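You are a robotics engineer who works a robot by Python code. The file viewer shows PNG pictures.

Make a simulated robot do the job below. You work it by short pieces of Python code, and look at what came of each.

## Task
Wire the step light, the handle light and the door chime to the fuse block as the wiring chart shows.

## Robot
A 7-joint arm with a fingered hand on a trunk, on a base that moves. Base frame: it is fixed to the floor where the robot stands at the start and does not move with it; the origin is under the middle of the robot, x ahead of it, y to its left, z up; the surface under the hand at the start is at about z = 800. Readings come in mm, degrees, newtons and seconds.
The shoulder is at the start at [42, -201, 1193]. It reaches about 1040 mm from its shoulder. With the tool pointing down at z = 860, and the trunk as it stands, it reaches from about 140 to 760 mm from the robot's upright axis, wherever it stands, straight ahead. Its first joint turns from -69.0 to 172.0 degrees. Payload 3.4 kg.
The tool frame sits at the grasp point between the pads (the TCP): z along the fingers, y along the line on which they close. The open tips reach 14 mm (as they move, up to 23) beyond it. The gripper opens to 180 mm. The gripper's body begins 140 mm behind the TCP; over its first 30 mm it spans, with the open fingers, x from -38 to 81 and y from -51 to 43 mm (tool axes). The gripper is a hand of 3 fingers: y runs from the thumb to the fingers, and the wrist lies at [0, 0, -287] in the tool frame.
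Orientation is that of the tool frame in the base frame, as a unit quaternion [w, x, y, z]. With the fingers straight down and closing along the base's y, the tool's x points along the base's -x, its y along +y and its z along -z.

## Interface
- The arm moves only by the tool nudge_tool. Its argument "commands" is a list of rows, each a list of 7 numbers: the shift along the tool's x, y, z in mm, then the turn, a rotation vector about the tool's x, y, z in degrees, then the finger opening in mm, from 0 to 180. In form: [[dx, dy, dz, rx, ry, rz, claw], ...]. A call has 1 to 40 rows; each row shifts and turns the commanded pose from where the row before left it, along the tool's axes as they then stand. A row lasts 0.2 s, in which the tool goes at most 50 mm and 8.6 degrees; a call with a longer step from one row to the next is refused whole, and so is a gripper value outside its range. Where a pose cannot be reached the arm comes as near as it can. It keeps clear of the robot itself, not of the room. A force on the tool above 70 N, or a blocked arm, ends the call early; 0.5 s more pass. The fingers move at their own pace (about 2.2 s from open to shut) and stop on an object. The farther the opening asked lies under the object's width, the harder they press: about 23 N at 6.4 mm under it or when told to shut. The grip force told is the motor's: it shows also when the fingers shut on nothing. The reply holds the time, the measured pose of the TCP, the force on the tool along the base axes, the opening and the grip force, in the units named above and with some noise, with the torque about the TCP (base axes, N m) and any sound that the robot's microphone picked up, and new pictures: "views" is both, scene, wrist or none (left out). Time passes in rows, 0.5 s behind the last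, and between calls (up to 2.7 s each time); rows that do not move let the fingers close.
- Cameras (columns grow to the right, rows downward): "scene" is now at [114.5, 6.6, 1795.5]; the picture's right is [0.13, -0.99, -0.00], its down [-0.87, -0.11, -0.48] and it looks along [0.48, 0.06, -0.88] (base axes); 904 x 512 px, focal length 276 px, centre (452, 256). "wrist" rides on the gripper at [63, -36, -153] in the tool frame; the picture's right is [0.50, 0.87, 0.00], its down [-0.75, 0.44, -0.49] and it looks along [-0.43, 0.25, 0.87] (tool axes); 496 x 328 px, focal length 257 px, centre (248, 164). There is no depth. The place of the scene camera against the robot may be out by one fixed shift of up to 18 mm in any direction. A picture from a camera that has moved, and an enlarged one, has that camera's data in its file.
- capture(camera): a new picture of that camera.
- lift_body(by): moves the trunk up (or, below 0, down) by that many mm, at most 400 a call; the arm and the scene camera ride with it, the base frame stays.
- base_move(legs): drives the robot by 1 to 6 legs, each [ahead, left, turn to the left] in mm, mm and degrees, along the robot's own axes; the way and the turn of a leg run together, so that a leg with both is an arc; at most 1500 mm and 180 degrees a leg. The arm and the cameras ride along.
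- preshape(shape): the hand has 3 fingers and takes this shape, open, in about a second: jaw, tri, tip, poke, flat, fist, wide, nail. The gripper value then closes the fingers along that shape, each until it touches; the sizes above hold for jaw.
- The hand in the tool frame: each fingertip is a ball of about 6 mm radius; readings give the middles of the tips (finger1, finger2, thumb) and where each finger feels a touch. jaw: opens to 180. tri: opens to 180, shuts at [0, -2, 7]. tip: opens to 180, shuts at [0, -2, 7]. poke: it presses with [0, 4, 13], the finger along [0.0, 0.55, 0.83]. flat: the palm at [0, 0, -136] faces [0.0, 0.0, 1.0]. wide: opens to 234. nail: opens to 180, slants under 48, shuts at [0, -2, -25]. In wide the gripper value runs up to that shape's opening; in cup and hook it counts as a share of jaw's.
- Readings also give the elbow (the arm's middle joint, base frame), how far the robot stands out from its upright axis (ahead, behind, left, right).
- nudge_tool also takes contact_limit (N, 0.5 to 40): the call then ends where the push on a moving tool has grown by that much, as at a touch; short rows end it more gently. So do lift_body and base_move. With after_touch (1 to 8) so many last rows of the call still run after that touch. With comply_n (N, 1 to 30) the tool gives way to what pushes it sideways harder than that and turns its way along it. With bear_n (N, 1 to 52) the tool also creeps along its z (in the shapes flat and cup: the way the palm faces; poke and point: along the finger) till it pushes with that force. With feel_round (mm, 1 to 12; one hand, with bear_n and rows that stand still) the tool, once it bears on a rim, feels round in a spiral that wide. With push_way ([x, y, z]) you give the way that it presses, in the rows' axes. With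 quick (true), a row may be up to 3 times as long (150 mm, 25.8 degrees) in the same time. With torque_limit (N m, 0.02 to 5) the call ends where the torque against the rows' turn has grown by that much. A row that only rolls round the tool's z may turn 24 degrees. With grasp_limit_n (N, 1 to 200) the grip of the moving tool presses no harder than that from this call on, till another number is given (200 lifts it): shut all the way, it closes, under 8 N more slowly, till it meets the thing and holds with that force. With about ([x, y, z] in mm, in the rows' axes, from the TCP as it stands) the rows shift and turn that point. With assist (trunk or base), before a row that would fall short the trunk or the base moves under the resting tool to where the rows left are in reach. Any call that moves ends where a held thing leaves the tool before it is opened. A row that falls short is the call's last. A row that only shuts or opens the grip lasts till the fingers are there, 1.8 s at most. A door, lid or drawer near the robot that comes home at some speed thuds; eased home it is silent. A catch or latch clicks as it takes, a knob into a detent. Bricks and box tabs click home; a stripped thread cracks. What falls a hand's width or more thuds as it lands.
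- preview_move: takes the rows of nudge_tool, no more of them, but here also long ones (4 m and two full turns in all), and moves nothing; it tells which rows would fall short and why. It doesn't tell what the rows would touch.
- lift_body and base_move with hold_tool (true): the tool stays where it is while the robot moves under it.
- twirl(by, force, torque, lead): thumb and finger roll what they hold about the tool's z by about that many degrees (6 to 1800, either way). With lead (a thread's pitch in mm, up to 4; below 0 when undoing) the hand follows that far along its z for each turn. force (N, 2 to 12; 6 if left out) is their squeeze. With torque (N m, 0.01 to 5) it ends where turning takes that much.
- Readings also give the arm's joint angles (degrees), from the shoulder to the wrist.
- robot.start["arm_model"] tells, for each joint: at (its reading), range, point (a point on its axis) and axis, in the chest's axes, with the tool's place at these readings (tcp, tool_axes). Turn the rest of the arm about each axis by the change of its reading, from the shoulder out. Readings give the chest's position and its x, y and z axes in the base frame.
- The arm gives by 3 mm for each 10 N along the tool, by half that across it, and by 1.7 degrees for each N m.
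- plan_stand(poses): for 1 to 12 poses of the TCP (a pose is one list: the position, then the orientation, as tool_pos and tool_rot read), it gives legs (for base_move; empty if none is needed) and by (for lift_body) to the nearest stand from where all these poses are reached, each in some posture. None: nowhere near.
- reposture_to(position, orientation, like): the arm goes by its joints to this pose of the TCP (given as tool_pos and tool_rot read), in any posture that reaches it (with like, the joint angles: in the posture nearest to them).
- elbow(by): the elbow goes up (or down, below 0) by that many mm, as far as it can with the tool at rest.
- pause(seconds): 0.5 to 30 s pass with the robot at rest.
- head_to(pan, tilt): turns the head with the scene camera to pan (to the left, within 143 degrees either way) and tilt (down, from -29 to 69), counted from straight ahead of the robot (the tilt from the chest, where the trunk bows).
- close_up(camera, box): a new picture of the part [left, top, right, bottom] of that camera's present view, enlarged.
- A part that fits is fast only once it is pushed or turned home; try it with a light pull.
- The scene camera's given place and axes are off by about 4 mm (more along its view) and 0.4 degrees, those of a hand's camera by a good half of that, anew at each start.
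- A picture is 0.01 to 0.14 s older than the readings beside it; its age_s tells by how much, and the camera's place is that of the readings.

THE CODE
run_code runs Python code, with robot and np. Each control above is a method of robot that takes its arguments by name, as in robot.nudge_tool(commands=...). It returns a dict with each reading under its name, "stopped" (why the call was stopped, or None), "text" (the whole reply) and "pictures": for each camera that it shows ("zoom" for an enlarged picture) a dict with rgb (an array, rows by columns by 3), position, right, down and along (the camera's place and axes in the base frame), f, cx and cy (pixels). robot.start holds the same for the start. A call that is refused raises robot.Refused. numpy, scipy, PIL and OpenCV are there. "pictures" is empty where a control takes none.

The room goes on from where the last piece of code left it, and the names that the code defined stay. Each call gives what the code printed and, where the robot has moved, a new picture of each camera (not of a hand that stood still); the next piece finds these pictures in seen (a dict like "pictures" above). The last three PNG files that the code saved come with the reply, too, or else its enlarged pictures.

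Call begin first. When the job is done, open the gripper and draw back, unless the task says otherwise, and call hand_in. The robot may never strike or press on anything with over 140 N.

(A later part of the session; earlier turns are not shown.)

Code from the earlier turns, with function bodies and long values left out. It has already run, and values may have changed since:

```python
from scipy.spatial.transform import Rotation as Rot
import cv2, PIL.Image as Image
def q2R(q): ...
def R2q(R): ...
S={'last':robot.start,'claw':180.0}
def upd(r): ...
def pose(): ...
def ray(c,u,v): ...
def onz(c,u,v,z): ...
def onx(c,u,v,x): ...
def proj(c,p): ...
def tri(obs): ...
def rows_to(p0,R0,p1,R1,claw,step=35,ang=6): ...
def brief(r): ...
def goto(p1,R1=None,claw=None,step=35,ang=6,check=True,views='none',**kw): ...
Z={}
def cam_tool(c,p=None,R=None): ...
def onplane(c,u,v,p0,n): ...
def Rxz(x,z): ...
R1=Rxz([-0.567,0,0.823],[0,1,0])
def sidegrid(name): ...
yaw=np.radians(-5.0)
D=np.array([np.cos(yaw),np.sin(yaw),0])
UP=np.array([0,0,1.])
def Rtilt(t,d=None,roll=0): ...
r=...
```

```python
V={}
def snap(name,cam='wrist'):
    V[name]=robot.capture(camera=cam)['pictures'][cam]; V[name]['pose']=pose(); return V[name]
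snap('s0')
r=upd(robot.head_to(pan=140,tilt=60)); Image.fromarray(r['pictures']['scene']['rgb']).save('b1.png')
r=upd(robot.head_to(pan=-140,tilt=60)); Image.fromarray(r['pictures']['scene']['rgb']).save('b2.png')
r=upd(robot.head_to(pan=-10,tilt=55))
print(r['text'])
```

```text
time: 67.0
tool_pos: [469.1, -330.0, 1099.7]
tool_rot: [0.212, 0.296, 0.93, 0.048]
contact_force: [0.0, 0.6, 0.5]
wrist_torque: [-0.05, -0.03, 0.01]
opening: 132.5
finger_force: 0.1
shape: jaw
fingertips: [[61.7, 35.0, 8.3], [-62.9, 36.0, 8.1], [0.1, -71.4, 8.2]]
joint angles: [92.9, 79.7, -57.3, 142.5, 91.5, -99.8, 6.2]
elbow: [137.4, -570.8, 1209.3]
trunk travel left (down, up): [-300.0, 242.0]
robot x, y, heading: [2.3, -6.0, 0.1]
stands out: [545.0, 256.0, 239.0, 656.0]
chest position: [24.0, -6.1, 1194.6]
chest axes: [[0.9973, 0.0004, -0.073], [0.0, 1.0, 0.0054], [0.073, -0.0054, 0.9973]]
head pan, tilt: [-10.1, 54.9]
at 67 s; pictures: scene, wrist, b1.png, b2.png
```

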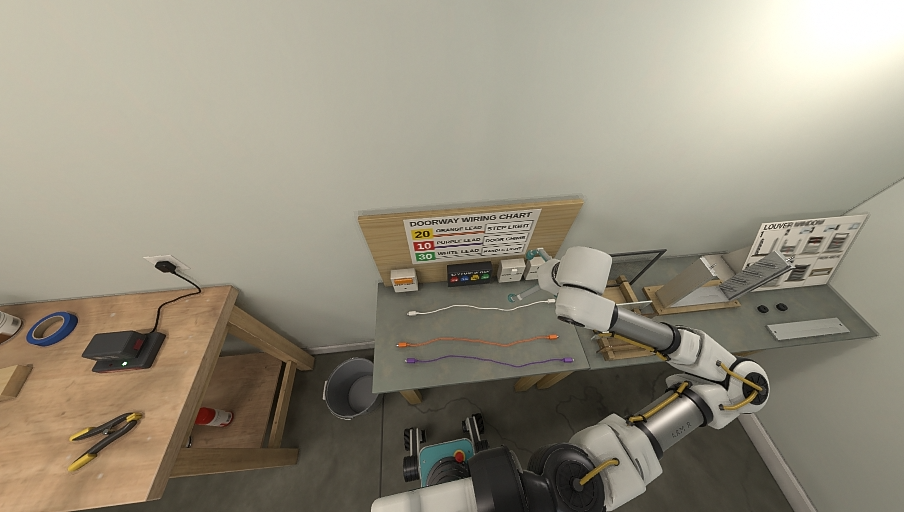

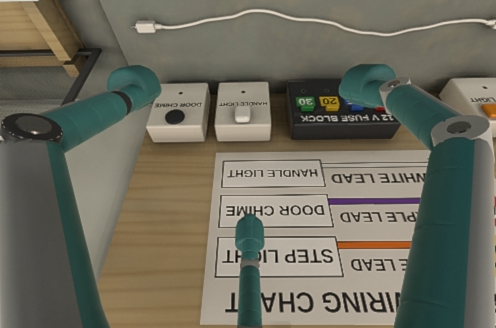

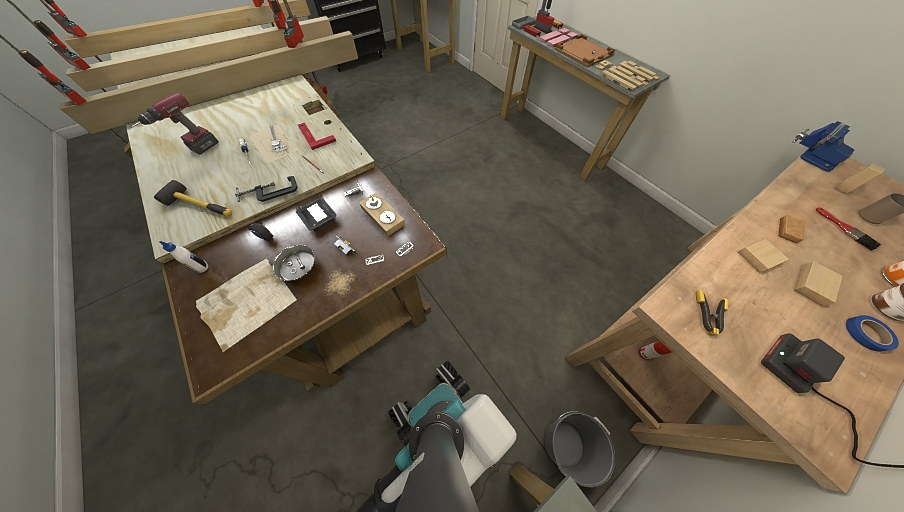

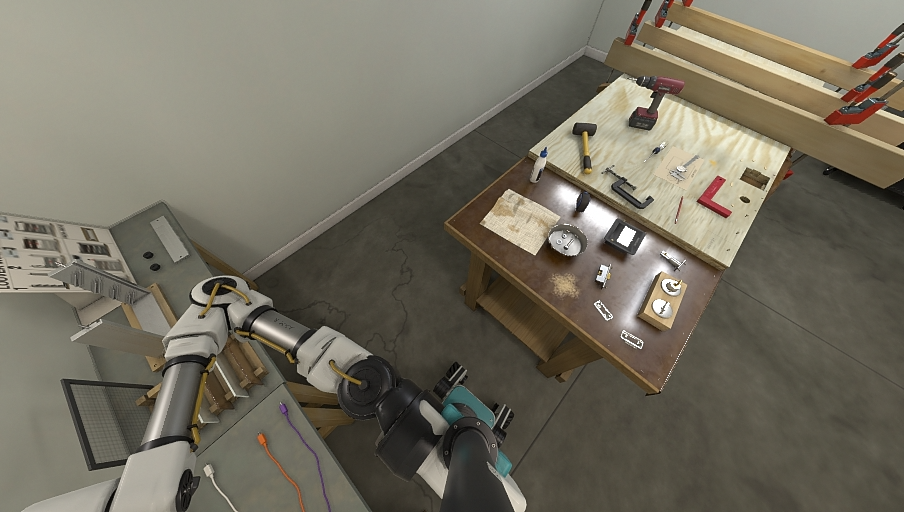

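```python
r=upd(robot.head_to(pan=140,tilt=60)); c=r['pictures']['scene']
for z in (750,850,950): print(z,onz(c,447,250,z),onz(c,193,402,z))
print('legs floor',onz(c,420,327,0),onz(c,335,385,0))
r=upd(robot.head_to(pan=-10,tilt=55))
for t in (30,45,60):
    ps=[[*p,*R2q(Rtilt(t))] for p in ([640,70,845],[610,-420,845],[560,-420,900],[590,70,900])]
    print(t,robot.plan_stand(poses=ps)['text'])
```

```text
750 [-525.73  438.33  750.  ] [-612.26 -593.92  750.  ]
850 [-477.67  400.28  850.  ] [-555.95 -533.52  850.  ]
950 [-429.61  362.24  950.  ] [-499.63 -473.12  950.  ]
legs floor [-543.87  211.42    0.  ] [-590.03 -380.46    0.  ]
30 legs: []
by: 0.0
45 legs: []
by: 0.0
60 legs: []
by: 0.0
at 72 s; pictures: scene, wrist
```

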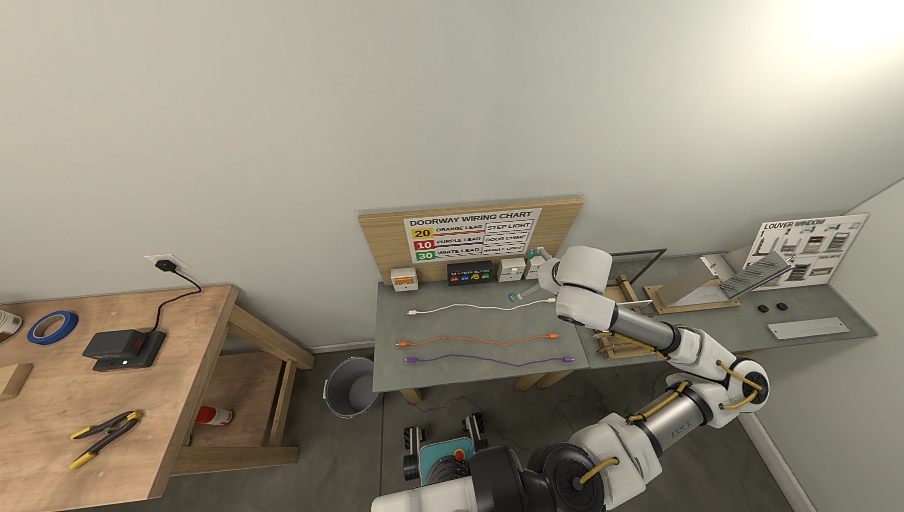

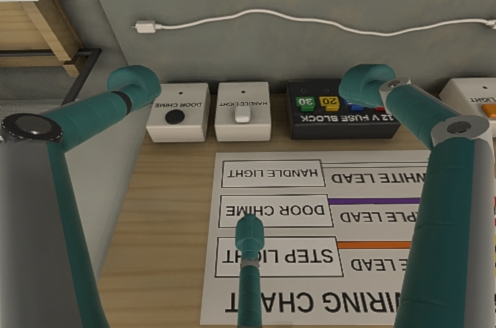

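```python
r=upd(robot.base_move(legs=[[-130,0,0]])); brief(r); print(r['robot x, y, heading'])
r=goto([490,-330,1000],Rtilt(30,roll=30),step=25,ang=5)
if r: r=goto([510,-350,910],Rtilt(35,roll=30),step=25,ang=5)
print(S['last']['joint angles'],S['last']['elbow'])
c=snap('s1')
```

```text
t 73.6 pos [336.0, -329.6, 1101.1] rot [0.214, 0.295, 0.93, 0.049] F [-0.3, -0.6, -0.6] T [0.01, -0.07, 0.04] open 132.5 ff 0.1 stop None
[-131.1, -1.7, -0.1]
t 75.8 pos [491.3, -329.2, 998.4] rot [0.251, 0.292, 0.921, 0.056] F [-0.2, -0.7, 0.1] T [-0.01, 0.01, -0.01] open 132.5 ff 0.1 stop None
t 77.1 pos [511.9, -348.9, 911.2] rot [0.291, 0.284, 0.912, 0.064] F [0.4, -0.1, 0.0] T [-0.01, 0.0, 0.03] open 132.5 ff 0.1 stop None
[68.6, 70.7, -73.4, 123.6, 48.2, -70.5, 2.2] [54.8, -553.1, 1136.1]
at 77 s; pictures: scene, wrist
```

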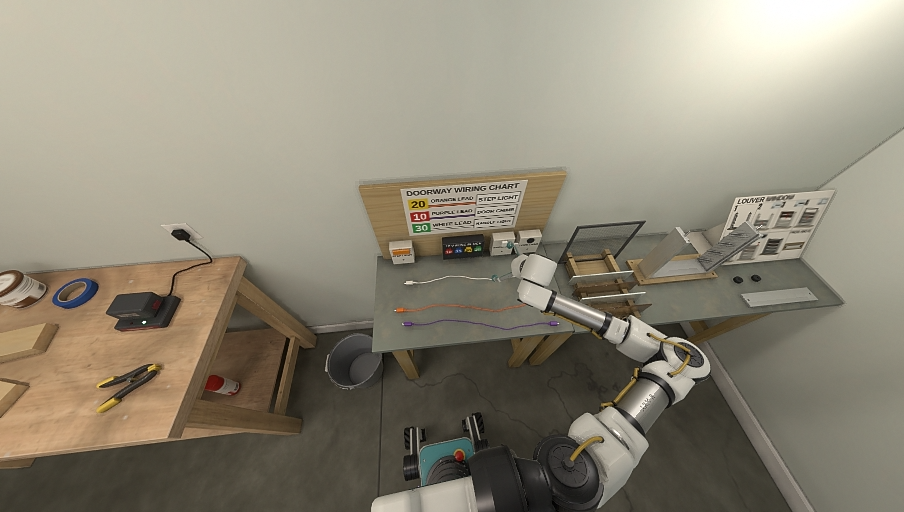

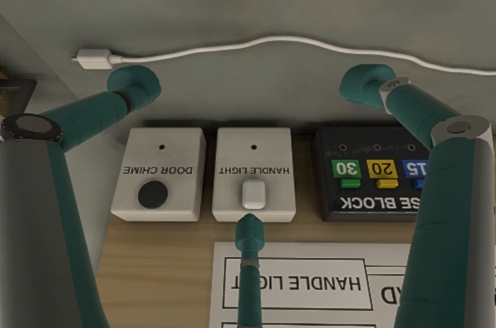

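```python
def zoomat(name,u,v,half=41,cam='wrist'):
    W,H=(496,328) if cam=='wrist' else (904,512)
    hh=half*H/W
    u=min(max(u,half),W-half); v=min(max(v,hh),H-hh)
    z=robot.close_up(camera=cam,box=[u-half,v-hh,u+half,v+hh])['pictures']['zoom']; z['pose']=pose(); V[name]=z; return z
def montage(names,fn,cols=2,scale=1,flip=False):
    ims=[V[n]['rgb'] if isinstance(n,str) else n for n in names]
    ims=[cv2.resize(np.ascontiguousarray(i),None,fx=scale,fy=scale,interpolation=cv2.INTER_CUBIC) for i in ims]
    h=max(i.shape[0] for i in ims);w=max(i.shape[1] for i in ims)
    rows=(len(ims)+cols-1)//cols
    M=np.zeros((h*rows,w*cols,3),np.uint8)
    for k,i in enumerate(ims): M[(k//cols)*h:(k//cols)*h+i.shape[0],(k%cols)*w:(k%cols)*w+i.shape[1]]=i
    Image.fromarray(M).save(fn)
zoomat('s1a',163,147);zoomat('s1b',254,146);zoomat('s1c',375,147);zoomat('s1p',100,60)
montage(['s1a','s1b','s1c','s1p'],'m1.png')
r=goto([525,-220,910],step=25); snap('s2')
r=goto([535,-90,910],step=25); snap('s3')
r=goto([545,30,910],step=25); snap('s4')
r=goto([550,130,910],step=25); snap('s5')
montage(['s2','s3','s4','s5'],'m2.png')
print(S['last']['joint angles'])
```

```text
t 78.9 pos [523.7, -220.7, 907.4] rot [0.295, 0.284, 0.91, 0.066] F [-0.6, -0.9, 0.0] T [-0.01, 0.01, -0.04] open 132.5 ff 0.1 stop None
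t 80.6 pos [535.4, -91.0, 911.5] rot [0.294, 0.285, 0.91, 0.065] F [0.0, 0.4, 0.1] T [-0.04, 0.01, 0.01] open 132.5 ff 0.1 stop None
t 82.1 pos [544.9, 29.4, 910.9] rot [0.294, 0.285, 0.91, 0.064] F [-0.2, 0.2, -1.0] T [-0.03, -0.03, 0.02] open 132.5 ff 0.0 stop None
t 83.7 pos [550.7, 132.1, 908.2] rot [0.294, 0.285, 0.91, 0.066] F [0.1, 0.7, -0.2] T [-0.01, 0.0, -0.03] open 132.5 ff 0.0 stop None
[77.1, 4.6, -84.3, 93.4, 37.9, -95.4, 28.7]
at 84 s; pictures: scene, wrist, m1.png, m2.png
```

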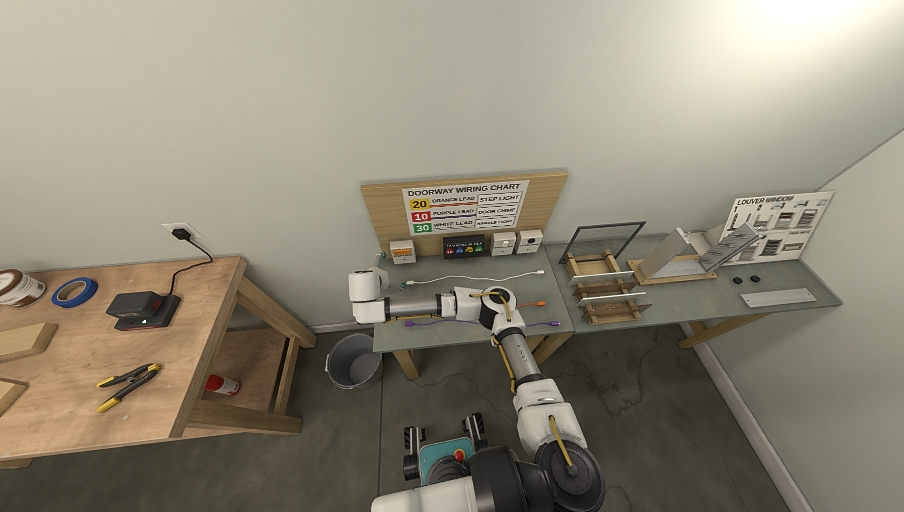

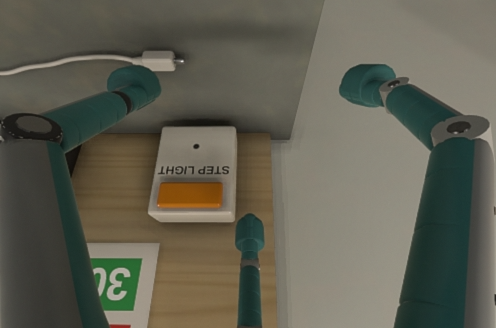

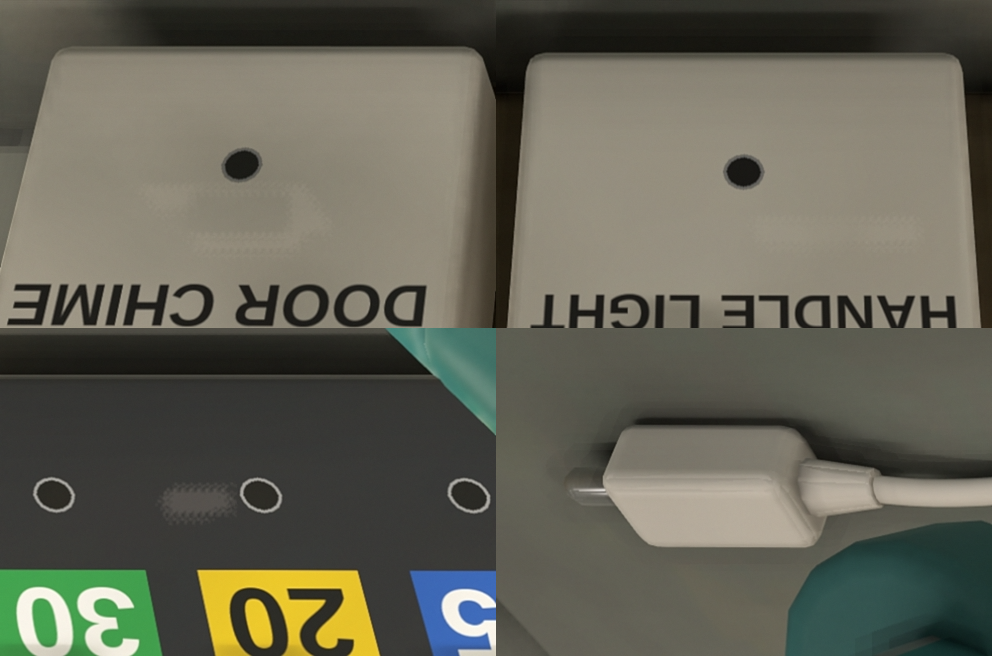

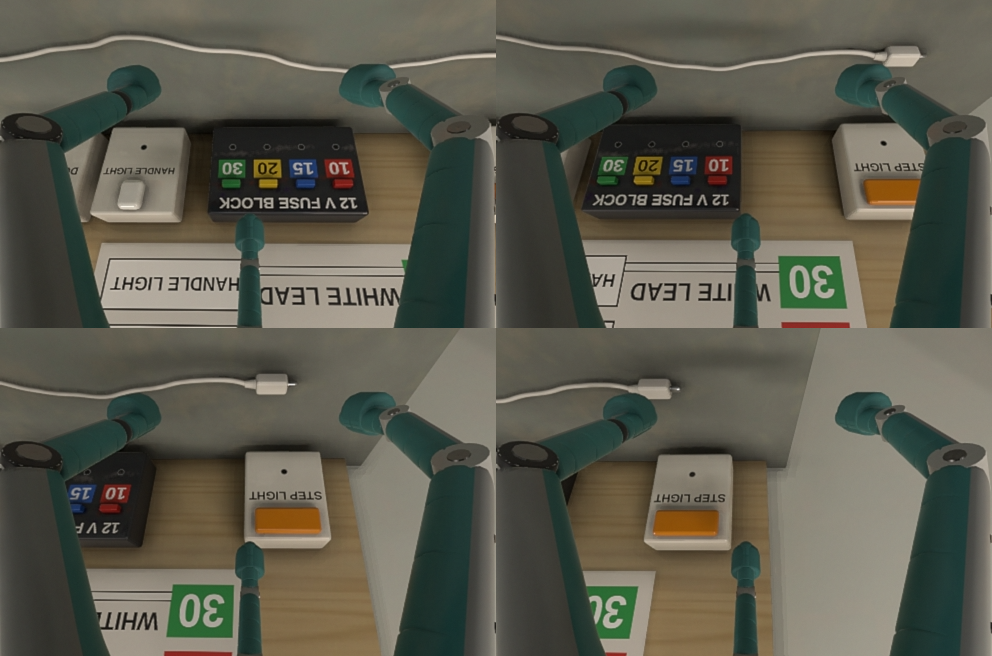

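```python
O={
'handle':[(V['s1b'],743.5-496,171.5),(V['s2'],143.5,147),(V['s0'],243,93)],
'chime':[(V['s1a'],241.5,164),(V['s0'],181,93.5)],
'f30':[(V['s1c'],54,495-328),(V['s2'],233,147),(V['s3'],618-496,144)],
'f20':[(V['s1c'],261,495-328),(V['s2'],267,147),(V['s3'],652-496,144)],
'f15':[(V['s1c'],469,495-328),(V['s2'],301,147),(V['s3'],686-496,144),(V['s4'],86,472-328)],
'f10':[(V['s2'],335,147),(V['s3'],720-496,144),(V['s4'],121,472-328)],
'step':[(V['s4'],284,471-328),(V['s5'],196,146.5)],
}
for k,o in O.items(): print(k,*tri(o))
print('box corners step: bottom',tri([(V['s4'],247,452-328),(V['s5'],163,127)]),tri([(V['s4'],320,452-328),(V['s5'],235,127)]))
print('top front',tri([(V['s4'],245,538-328),(V['s5'],149,212)]),tri([(V['s4'],331,538-328),(V['s5'],235,212)]))
print('pin tip wL',tri([(V['s4'],295.5,384-328),(V['s5'],184,61.5),(V['s3'],925-496,56)]))
print('board foot',tri([(V['s4'],346,460-328),(V['s5'],272,134)]))
```

```text
handle [ 631.93 -352.92  843.02] [array([ 2.1, -1.5]), array([0.7, 0.7]), array([-0.6, -0.4])]
chime [ 623.08 -461.78  843.7 ] [array([6.7, 0.9]), array([-0.7, -0.2])]
f30 [ 638.5  -247.69  843.15] [array([ 0.2, -5.5]), array([-0., -0.]), array([0. , 0.9])]
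f20 [ 641.43 -207.5   843.33] [array([-0.6, -4.9]), array([ 0.2, -0. ]), array([-0.1,  0.8])]
f15 [ 642.52 -167.79  844.19] [array([ 1.3, -5.7]), array([ 0.3, -0.3]), array([-1. ,  0.4]), array([0.8, 0.7])]
f10 [ 646.32 -127.85  843.51] [array([ 0.5, -0.6]), array([-0.8,  0.1]), array([0.5, 0.4])]
step [658.6   60.89 844.49] [array([0. , 0.7]), array([-0. , -0.7])]
box corners step: bottom (array([656.61,  18.19, 816.87]), [array([0. , 0.5]), array([-0. , -0.5])]) (array([662.4 , 105.34, 817.9 ]), [array([-0. ,  0.5]), array([ 0. , -0.5])])
top front (array([662.72,  15.85, 920.37]), [array([-0. ,  0.1]), array([ 0. , -0.1])]) (array([672.15, 106.41, 919.81]), [array([0. , 0.1]), array([ 0. , -0.1])])
pin tip wL (array([567.21,  70.77, 808.31]), [array([1.5, 0.5]), array([-1. , -1.6]), array([-1.2,  1.2])])
board foot (array([709.8 , 150.29, 800.89]), [array([0. , 0.2]), array([ 0. , -0.2])])
at 84 s; pictures: none, as the robot has not moved
```

```python
yaw=np.radians(-3.9); D=np.array([np.cos(yaw),np.sin(yaw),0]); L=np.array([-np.sin(yaw),np.cos(yaw),0])
SOCK={k:tri(o)[0] for k,o in O.items()}
print({k:(round(v@D,1),round(v@L,1),round(v[2],1)) for k,v in SOCK.items()})
P=np.array([453,103,807.])
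def zoomp(name,P,half=41,cam='wrist'):
    c=robot.capture(camera=cam)['pictures'][cam]; u,v=proj(c,P); return zoomat(name,u,v,half,cam)
r=goto([450,100,900],Rtilt(0,roll=30),claw=100,step=25,ang=5)
r=goto([425,100,850],step=20); zoomp('p1',P)
r=goto([435,140,850],step=20); zoomp('p2',P)
r=goto([490,100,850],step=20); zoomp('p3',P,half=41)
r=goto([435,60,850],step=20); zoomp('p4',P)
montage(['p1','p2','p3','p4'],'m1.png',scale=1.5)
```

```text
{'handle': (np.float64(654.5), np.float64(-309.1), np.float64(843.0)), 'chime': (np.float64(653.1), np.float64(-418.3), np.float64(843.7)), 'f30': (np.float64(653.9), np.float64(-203.7), np.float64(843.2)), 'f20': (np.float64(654.1), np.float64(-163.4), np.float64(843.3)), 'f15': (np.float64(652.4), np.float64(-123.7), np.float64(844.2)), 'f10': (np.float64(653.5), np.float64(-83.6), np.float64(843.5)), 'step': (np.float64(652.9), np.float64(105.5), np.float64(844.5))}
t 85.8 pos [450.5, 99.4, 901.9] rot [0.0, 0.292, 0.957, 0.0] F [0.3, 0.4, 0.0] T [-0.02, 0.0, 0.01] open 99.4 ff 0.0 stop None
t 87.0 pos [423.2, 98.8, 848.2] rot [0.0, 0.293, 0.956, 0.0] F [0.1, -0.1, 0.2] T [0.0, -0.01, 0.0] open 99.4 ff 0.0 stop None
t 88.3 pos [435.3, 140.1, 850.8] rot [0.0, 0.291, 0.957, -0.001] F [0.3, -0.2, 0.2] T [-0.01, 0.02, -0.02] open 99.4 ff 0.1 stop None
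t 89.6 pos [491.7, 98.2, 850.9] rot [0.0, 0.291, 0.957, 0.0] F [-0.9, 0.1, 0.0] T [0.03, 0.01, 0.03] open 99.4 ff 0.0 stop None
t 91.0 pos [434.0, 62.4, 849.2] rot [0.0, 0.291, 0.957, 0.001] F [1.3, 0.3, -0.5] T [0.0, -0.01, -0.03] open 99.4 ff 0.0 stop None
at 91 s; pictures: scene, wrist, m1.png
```

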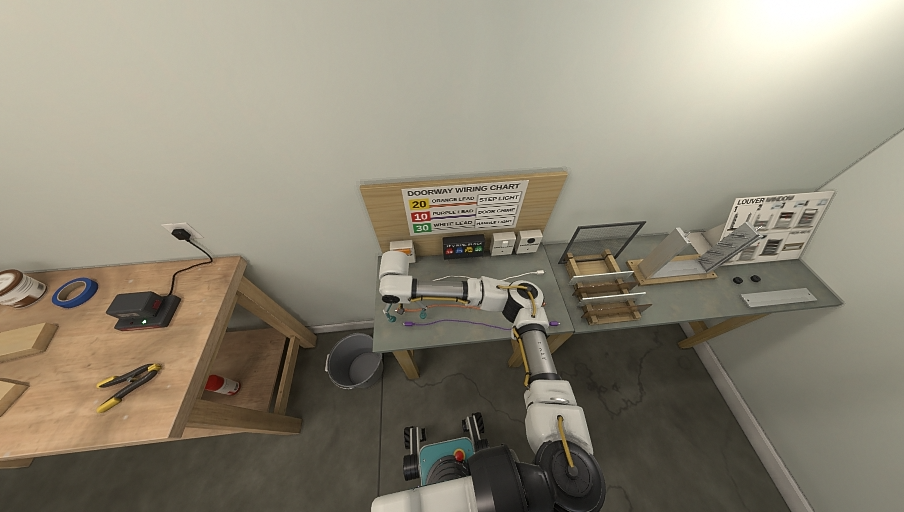

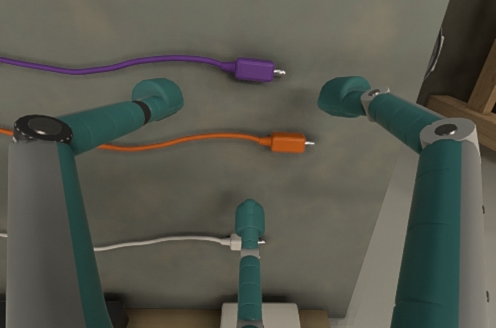

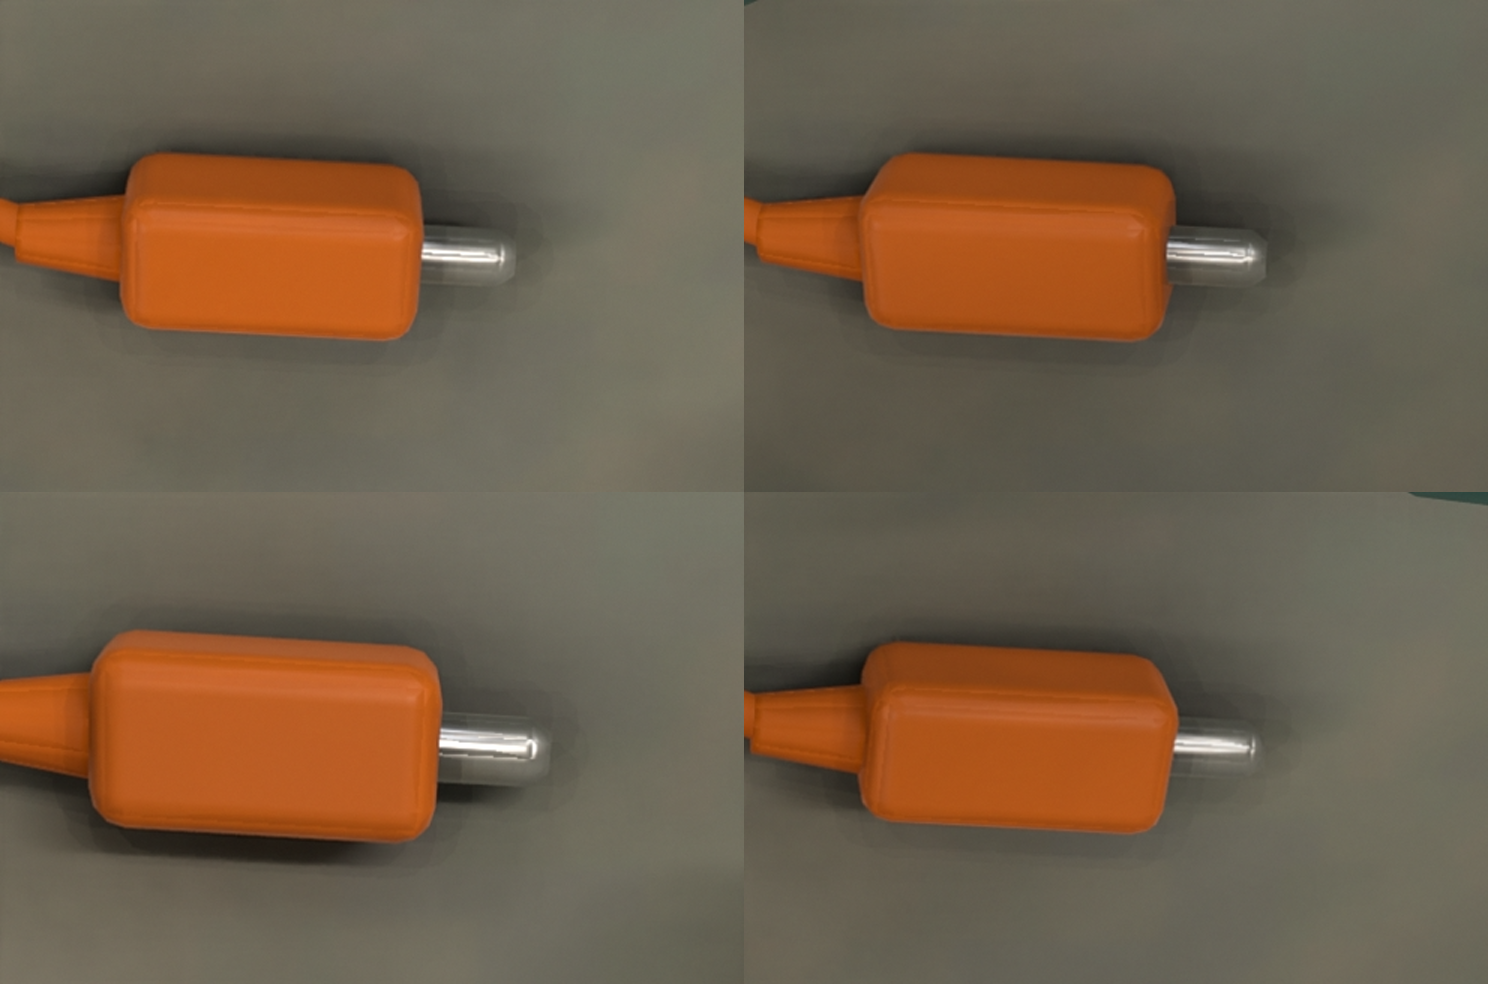

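```python
from scipy.optimize import least_squares
def mask_of(rgb,col):
    hsv=cv2.cvtColor(np.ascontiguousarray(rgb),cv2.COLOR_RGB2HSV).astype(int); h,s,v=hsv[...,0],hsv[...,1],hsv[...,2]
    if col=='o': m=(h<18)&(s>140)&(v>50)
    elif col=='p': m=(h>120)&(h<165)&(s>70)&(v>25)
    else:
        r,g,b=[rgb[...,i].astype(int) for i in range(3)]; m=(r-g>=3)&(v>110)&(s<70)
    return cv2.morphologyEx(m.astype(np.uint8),cv2.MORPH_OPEN,np.ones((3,3)))
def projN(c,P):
    d=np.asarray(P,float)-np.array(c['position']); z=d@np.array(c['along'])
    return np.stack([c['cx']+c['f']*(d@np.array(c['right']))/z, c['cy']+c['f']*(d@np.array(c['down']))/z],-1)
_s=np.random.RandomState(0).randn(300,3); _s/=np.linalg.norm(_s,axis=1)[:,None]
def rbox(l,w,h,rc): return np.sign(_s)*(np.array([l,w,h])/2-rc)+_s*rc
from scipy.spatial import ConvexHull
def sdist(pts2,q):
    eq=ConvexHull(pts2).equations; return (q@eq[:,:2].T+eq[:,2]).max(1)
def contour(m):
    cs,_=cv2.findContours(m,cv2.RETR_EXTERNAL,cv2.CHAIN_APPROX_NONE); return max(cs,key=cv2.contourArea)[:,0,:].astype(float)
obs=[]
for n in ['p1','p2','p3','p4']:
    m=mask_of(V[n]['rgb'],'o'); m=cv2.morphologyEx(m,cv2.MORPH_OPEN,cv2.getStructuringElement(cv2.MORPH_ELLIPSE,(7,7)))
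    q=contour(m); x0={'p1':84,'p2':84,'p3':64,'p4':84}[n]; q=q[q[:,0]>x0-6]; obs.append((V[n],q[::2]+0.5))
def res(x):
    Rp=Rot.from_euler('z',x[3],degrees=True).as_matrix(); out=[]
    for k,(c,q) in enumerate(obs):
        pts=rbox(*x[4:8])@Rp.T+x[:3]
        out.append(sdist(projN(c,pts)+x[8+2*k:10+2*k],q))
    out.append(x[8:]*0.5)
    return np.concatenate(out)
f=least_squares(res,[453,103,807,85,28,16,14,2]+[0]*8,loss='soft_l1',diff_step=None,x_scale=1)
print(f.x,np.median(abs(f.fun)))
print('pin tip',tri([(V['p1'],516/1.5,258/1.5),(V['p2'],(1268-744)/1.5,258/1.5),(V['p3'],551/1.5,(750-492)/1.5),(V['p4'],(1266-744)/1.5,(749-492)/1.5)]))
print('relief end',tri([(V['p1'],16/1.5,233/1.5),(V['p2'],(758-744)/1.5,231/1.5),(V['p4'],(753-744)/1.5,(722-492)/1.5)]))
```

```text
[455.05  93.24 801.01  84.55  28.55   7.41   9.85  11.32  -1.35   1.54  -4.36   0.26   5.38 -15.59   3.83  -0.93] 0.7308758353814682
pin tip (array([455.07, 116.89, 807.11]), [array([ 3.1, -0.6]), array([-0.6, -0.4]), array([-4.4,  1.6]), array([1.2, 0.1])])
relief end (array([449.37,  69.84, 806.74]), [array([ 1.3, -0.7]), array([-0.9,  0.3]), array([-0.7,  0.7])])
at 91 s; pictures: none, as the robot has not moved
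```

```python
def res(x):
    Rp=Rot.from_euler('z',x[3],degrees=True).as_matrix(); out=[]
    for k,(c,q) in enumerate(obs):
        pts=rbox(*x[4:7],2.2)@Rp.T+x[:3]
        out.append(sdist(projN(c,pts)+x[7+2*k:9+2*k],q))
    out.append(x[7:]*2)
    return np.concatenate(out)
f=least_squares(res,[452.6,94,807,83,28,16,14]+[0]*8,loss='soft_l1',bounds=([440,80,804,70,24,10,10]+[-8]*8,[470,110,810,100,32,20,20]+[8]*8))
print(f.x,np.median(abs(f.fun)))
ims=[]
for k,(c,q) in enumerate(obs):
    im=c['rgb'].copy(); x=f.x; pts=projN(c,rbox(*x[4:7],2.2)@Rot.from_euler('z',x[3],degrees=True).as_matrix().T+x[:3])+x[7+2*k:9+2*k]
    cv2.polylines(im,[pts[ConvexHull(pts).vertices].round().astype(np.int32)],True,(0,255,255),1)
    for u,v in q: im[int(v),int(u)]=(0,0,255)
    ims.append(im)
montage(ims,'m1.png',scale=1.5)
```

```text
[452.29  94.09 807.13  82.93  27.22  13.69  12.79  -3.13  -0.06   0.17   0.31   4.75  -0.02  -3.95  -0.22] 0.4090975919427535
at 91 s; pictures: m1.png
```

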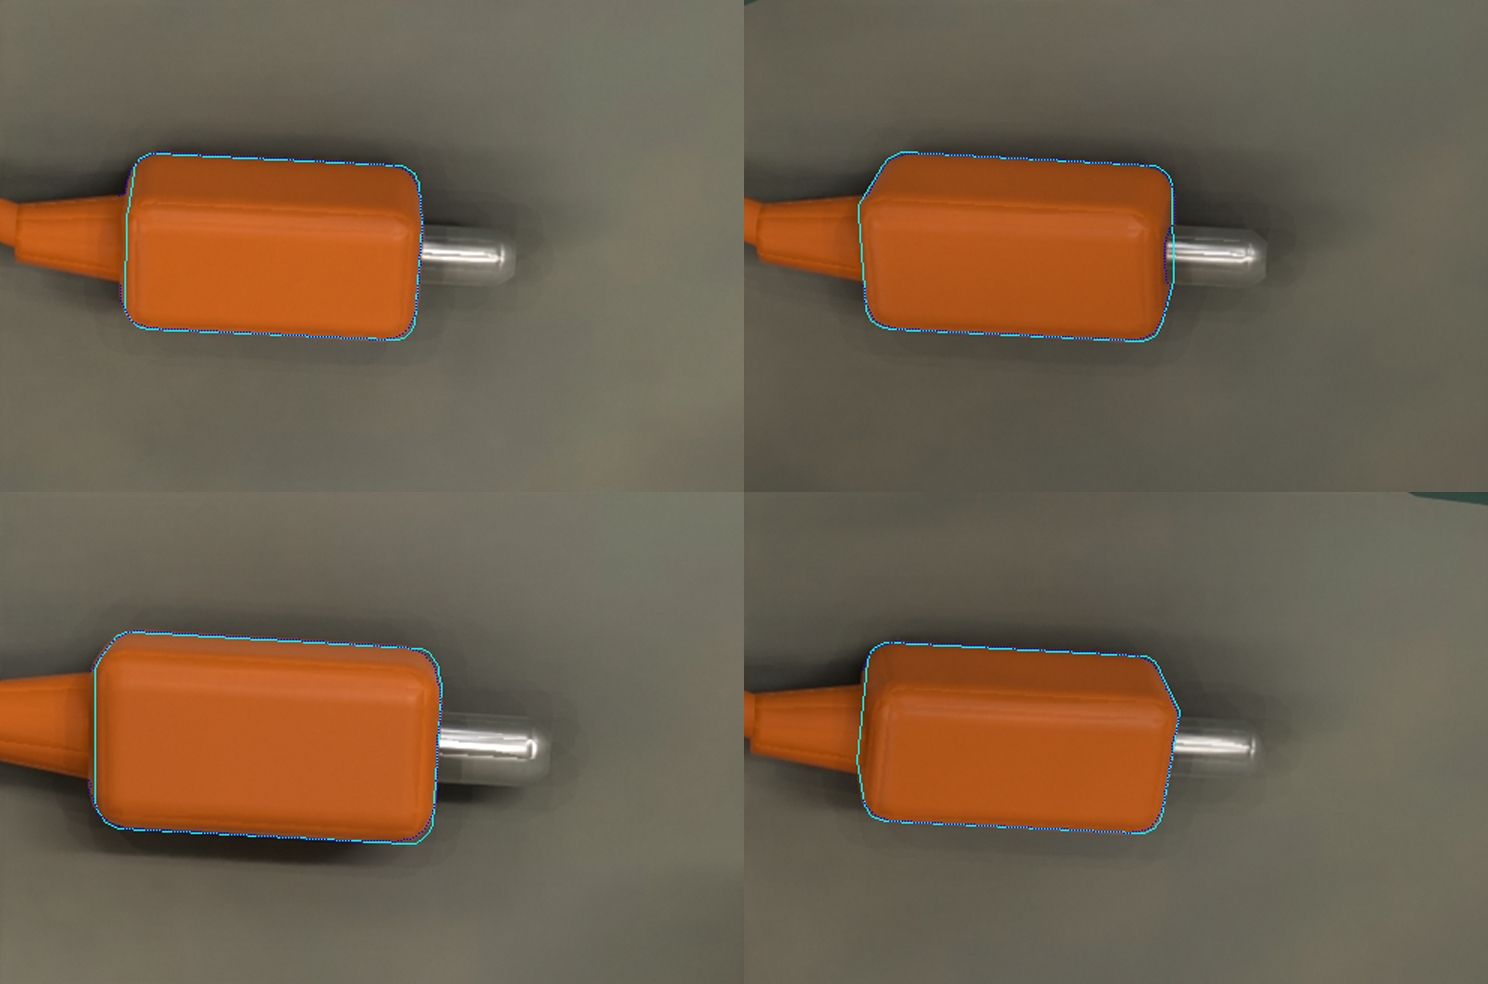

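```python
def tips_w(r=None):
    r=r or S['last']; return np.array(r['fingertips'])@q2R(r['tool_rot']).T+np.array(r['tool_pos'])
def wmove(d,n=1,claw=None,extra=0,show=True,**kw):
    p,R=pose(); claw=S['claw'] if claw is None else claw; S['claw']=claw
    rows=[[*map(float,R.T@np.array(d,float)/n),0,0,0,float(claw)]]*n+[[0,0,0,0,0,0,float(claw)]]*extra
    r=upd(robot.nudge_tool(commands=rows,views='none',**kw))
    if show: brief(r)
    return r
r=goto([525,-60,880],Rtilt(0,roll=30),claw=18,step=25)
r=goto([525,-60,825],step=20)
r=wmove([0,0,-20],n=20,contact_limit=2); print(r['text']); print(tips_w())
r=wmove([0,0,30],n=2)
r=goto([525,-60,845],Rtilt(45,roll=30),step=20)
if r:
    r=goto([525,-60,828],step=20)
    r=wmove([0,0,-25],n=25,contact_limit=2); print(r['text']); print(tips_w())
    robot.close_up(camera='wrist',box=[190,90,310,190])
```

```text
t 92.9 pos [525.3, -60.5, 880.8] rot [-0.001, 0.292, 0.957, 0.001] F [0.9, 0.0, 0.7] T [0.01, 0.02, -0.03] open 18.5 ff 0.1 stop None
t 94.9 pos [524.2, -61.0, 824.9] rot [0.0, 0.292, 0.957, 0.0] F [0.1, -0.3, -0.7] T [0.03, 0.04, -0.02] open 18.6 ff 0.1 stop None
t 98.1 pos [523.4, -61.6, 814.9] rot [0.0, 0.292, 0.957, 0.0] F [0.8, 0.3, 2.1] T [0.05, 0.0, -0.01] open 18.7 ff 0.0 stop stopped in row 14: the force on the tool changed by as much as was asked; the commanded pose now lies on the row's line, as far along as the tool got
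time: 98.1
tool_pos: [523.4, -61.6, 814.9]
tool_rot: [0.0, 0.292, 0.957, 0.0]
contact_force: [0.8, 0.3, 2.1]
wrist_torque: [0.05, 0.0, -0.01]
opening: 18.7
finger_force: 0.0
shape: jaw
fingertips: [[12.9, 8.0, 6.9], [-12.8, 7.8, 6.8], [0.3, -13.8, 6.7]]
touch: [[13.1, 7.7, 14.8], -, -]
joint angles: [78.2, 23.1, -80.6, 85.8, 75.0, -91.9, 5.2]
elbow: [262.9, -323.6, 1102.4]
joints allow a turn about the tool's z of: [180.0, -170.0]
trunk travel left (down, up): [-303.0, 240.0]
robot x, y, heading: [-131.2, -1.7, -0.1]
stands out: [723.0, 273.0, 240.0, 402.0]
chest position: [-107.1, -3.8, 1196.7]
chest axes: [[0.9973, 0.0004, -0.0732], [-0.0002, 1.0, 0.0029], [0.0732, -0.0029, 0.9973]]
head pan, tilt: [-10.0, 55.1]
stopped in row 14: the force on the tool changed by as much as was asked; the commanded pose now lies on the row's line, as far along as the tool got
[[517.16 -47.76 808.  ]
 [538.37 -62.27 808.1 ]
 [515.45 -72.88 808.2 ]]
t 99.1 pos [526.3, -61.0, 844.3] rot [0.0, 0.292, 0.957, 0.0] F [-0.1, -0.6, -1.4] T [0.01, -0.01, 0.02] open 18.5 ff 0.0 stop None
t 101.3 pos [521.5, -59.3, 844.9] rot [0.372, 0.272, 0.884, 0.081] F [-0.1, 0.8, -0.6] T [-0.02, 0.02, -0.04] open 18.5 ff 0.0 stop None
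t 102.0 pos [527.3, -60.9, 827.8] rot [0.372, 0.272, 0.884, 0.081] F [0.2, 0.4, 0.4] T [0.0, 0.02, 0.01] open 18.5 ff 0.0 stop None
t 105.3 pos [526.4, -59.7, 818.1] rot [0.372, 0.272, 0.884, 0.081] F [-0.8, -0.4, 1.9] T [-0.02, -0.01, 0.02] open 18.4 ff 0.1 stop stopped in row 14: the force on the tool changed by as much as was asked; the commanded pose now lies on the row's line, as far along as the tool got
time: 105.3
tool_pos: [526.4, -59.7, 818.1]
tool_rot: [0.372, 0.272, 0.884, 0.081]
contact_force: [-0.8, -0.4, 1.9]
wrist_torque: [-0.02, -0.01, 0.02]
opening: 18.4
finger_force: 0.1
shape: jaw
fingertips: [[13.5, 8.5, 6.8], [-12.8, 7.8, 6.8], [0.3, -13.8, 6.7]]
touch: [-, -, [4.0, -15.8, 14.4]]
joint angles: [67.7, 33.5, -95.3, 114.7, 16.3, -83.9, 34.4]
elbow: [216.0, -387.4, 1043.8]
joints allow a turn about the tool's z of: [220.0, -240.0]
trunk travel left (down, up): [-303.0, 240.0]
robot x, y, heading: [-131.2, -1.8, -0.1]
stands out: [682.0, 273.0, 240.0, 458.0]
chest position: [-107.0, -3.2, 1196.6]
chest axes: [[0.9974, 0.0004, -0.0726], [-0.0002, 1.0, 0.0034], [0.0726, -0.0034, 0.9974]]
head pan, tilt: [-10.0, 55.1]
stopped in row 14: the force on the tool changed by as much as was asked; the commanded pose now lies on the row's line, as far along as the tool got
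[[526.98 -45.67 807.93]
 [541.82 -60.48 823.82]
 [525.12 -71.51 808.39]]
at 105 s; pictures: scene, wrist, 134_zoom.png
```

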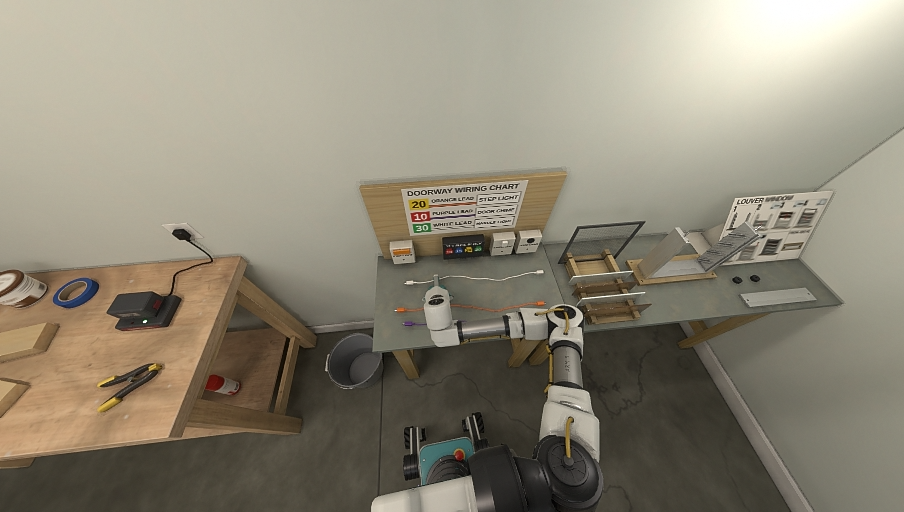

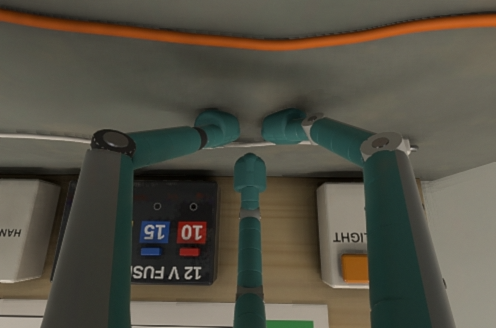

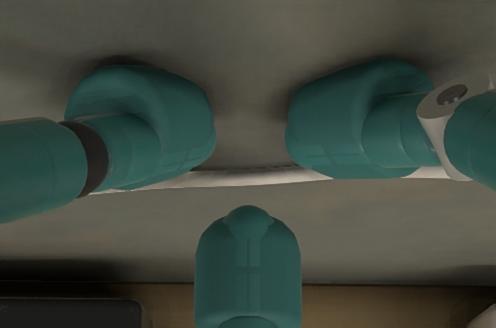

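```python
r=wmove([0,0,40],n=2)
r=goto([525,-60,860],Rtilt(45,roll=-30),step=20)
if r:
    r=goto([525,-60,840],step=20)
    r=wmove([0,0,-30],n=30,contact_limit=2); print(r['fingertips'],r.get('touch')); print(tips_w())
    r=wmove([0,0,-3],n=6,contact_limit=4); print(r['fingertips'],r.get('touch')); print(tips_w())
    c=robot.capture(camera='wrist')['pictures']['wrist']
    robot.close_up(camera='wrist',box=[190,90,310,190])
    r=wmove([0,0,40],n=2)
```

```text
t 107.0 pos [526.3, -59.0, 858.3] rot [0.371, 0.272, 0.884, 0.081] F [0.9, 0.7, 0.2] T [0.0, -0.01, -0.02] open 19.3 ff 0.0 stop None
t 109.7 pos [524.8, -60.5, 859.5] rot [0.366, -0.211, 0.9, -0.11] F [0.8, 0.9, 0.2] T [0.01, 0.02, -0.01] open 19.3 ff 0.0 stop None
t 110.5 pos [524.5, -59.0, 839.3] rot [0.366, -0.211, 0.9, -0.11] F [0.9, -1.0, 0.5] T [-0.01, 0.03, 0.0] open 19.3 ff 0.2 stop None
t 115.2 pos [525.5, -58.5, 822.2] rot [0.366, -0.211, 0.9, -0.11] F [0.5, -0.4, 1.8] T [0.01, 0.02, -0.03] open 18.3 ff 0.1 stop stopped in row 21: the force on the tool changed by as much as was asked; the commanded pose now lies on the row's line, as far along as the tool got
[[11.7, 7.1, 7.0], [-12.8, 7.8, 6.8], [-0.5, -16.4, 6.9]] [[20.9, 11.5, 7.1], None, None]
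[[520.78 -57.89 807.58]
 [536.19 -45.99 822.47]
 [535.59 -73.11 823.4 ]]
t 117.2 pos [526.5, -57.6, 822.9] rot [0.367, -0.21, 0.899, -0.11] F [1.7, -0.6, 3.7] T [-0.02, 0.04, -0.02] open 18.3 ff 0.1 stop stopped in row 6: the force on the tool changed by as much as was asked; the commanded pose now lies on the row's line, as far along as the tool got
[[13.1, 7.3, 7.0], [-12.8, 7.8, 6.8], [-0.5, -16.4, 6.9]] [[22.2, 12.5, 7.1], None, None]
[[520.87 -57.44 807.34]
 [537.21 -45.1  823.21]
 [536.57 -72.23 824.11]]
t 118.2 pos [524.2, -58.7, 860.3] rot [0.366, -0.211, 0.9, -0.11] F [-0.7, -0.4, -0.8] T [0.0, 0.0, -0.02] open 18.2 ff 0.0 stop None
at 118 s; pictures: scene, wrist, 144_zoom.png
```

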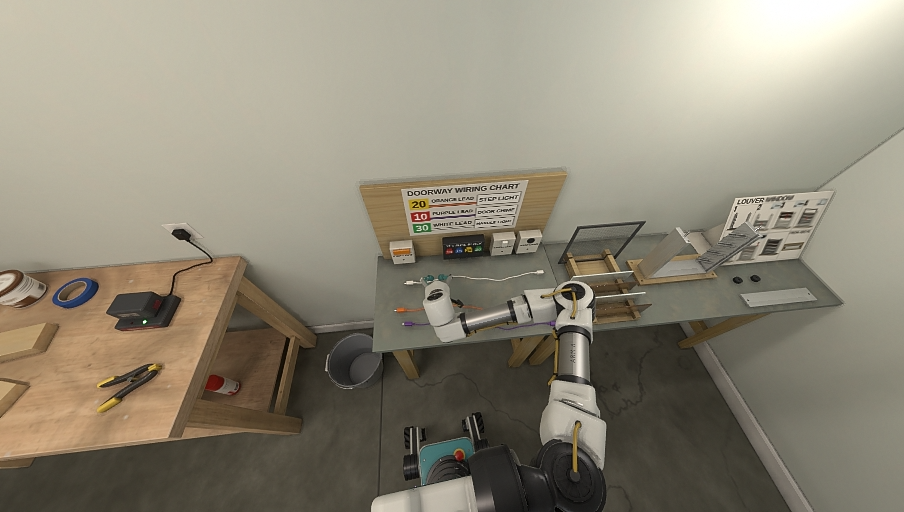

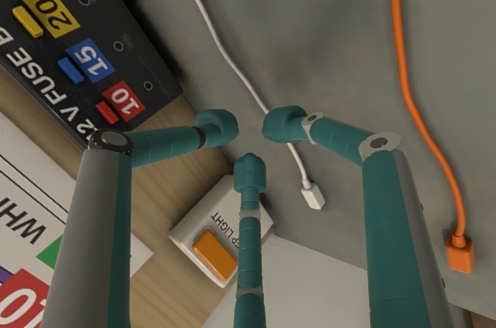

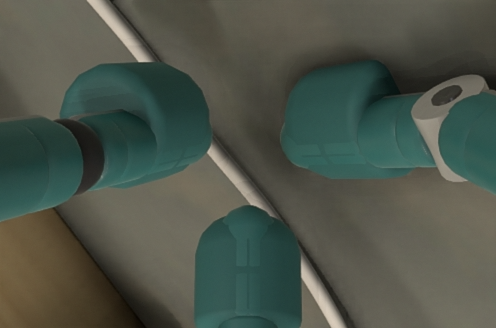

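```python
r=goto([535,-60,900],Rtilt(45,roll=30),claw=110,step=20)
F20=SOCK['f20']+[0,0,25]; F10=SOCK['f10']+[0,0,25]
r=goto([560,-90,890],step=20); zoomp('q1',(F20+F10)/2,half=70)
r=goto([555,-190,890],step=20); zoomp('q2',(F20+F10)/2,half=70)
r=goto([550,-300,890],step=20); zoomp('q3',SOCK['handle']+[0,0,30],half=70)
r=goto([540,-410,890],step=20); zoomp('q4',SOCK['handle']+[0,0,30],half=70); zoomp('q5',SOCK['chime']+[0,0,30],half=70)
montage(['q1','q2','q3','q4','q5'],'m1.png',scale=1.5)
```

```text
t 120.9 pos [535.0, -60.5, 900.5] rot [0.373, 0.269, 0.883, 0.089] F [-0.2, 0.4, -0.8] T [0.01, 0.02, 0.03] open 110.3 ff 0.1 stop None
t 122.0 pos [561.5, -89.7, 890.4] rot [0.372, 0.271, 0.883, 0.089] F [0.4, -0.4, -0.3] T [-0.02, 0.01, 0.03] open 110.3 ff 0.0 stop None
t 123.7 pos [554.2, -190.9, 889.2] rot [0.373, 0.27, 0.883, 0.089] F [0.6, -0.4, -1.0] T [0.03, 0.0, 0.0] open 110.3 ff 0.0 stop None
t 125.5 pos [549.6, -300.6, 891.9] rot [0.373, 0.27, 0.883, 0.089] F [-0.3, -0.1, -0.1] T [0.01, 0.01, 0.02] open 110.3 ff 0.1 stop None
t 127.3 pos [538.8, -408.2, 891.7] rot [0.373, 0.27, 0.883, 0.089] F [0.9, -0.3, 0.1] T [0.01, -0.04, 0.0] open 110.3 ff 0.0 stop None
at 127 s; pictures: scene, wrist, m1.png
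```

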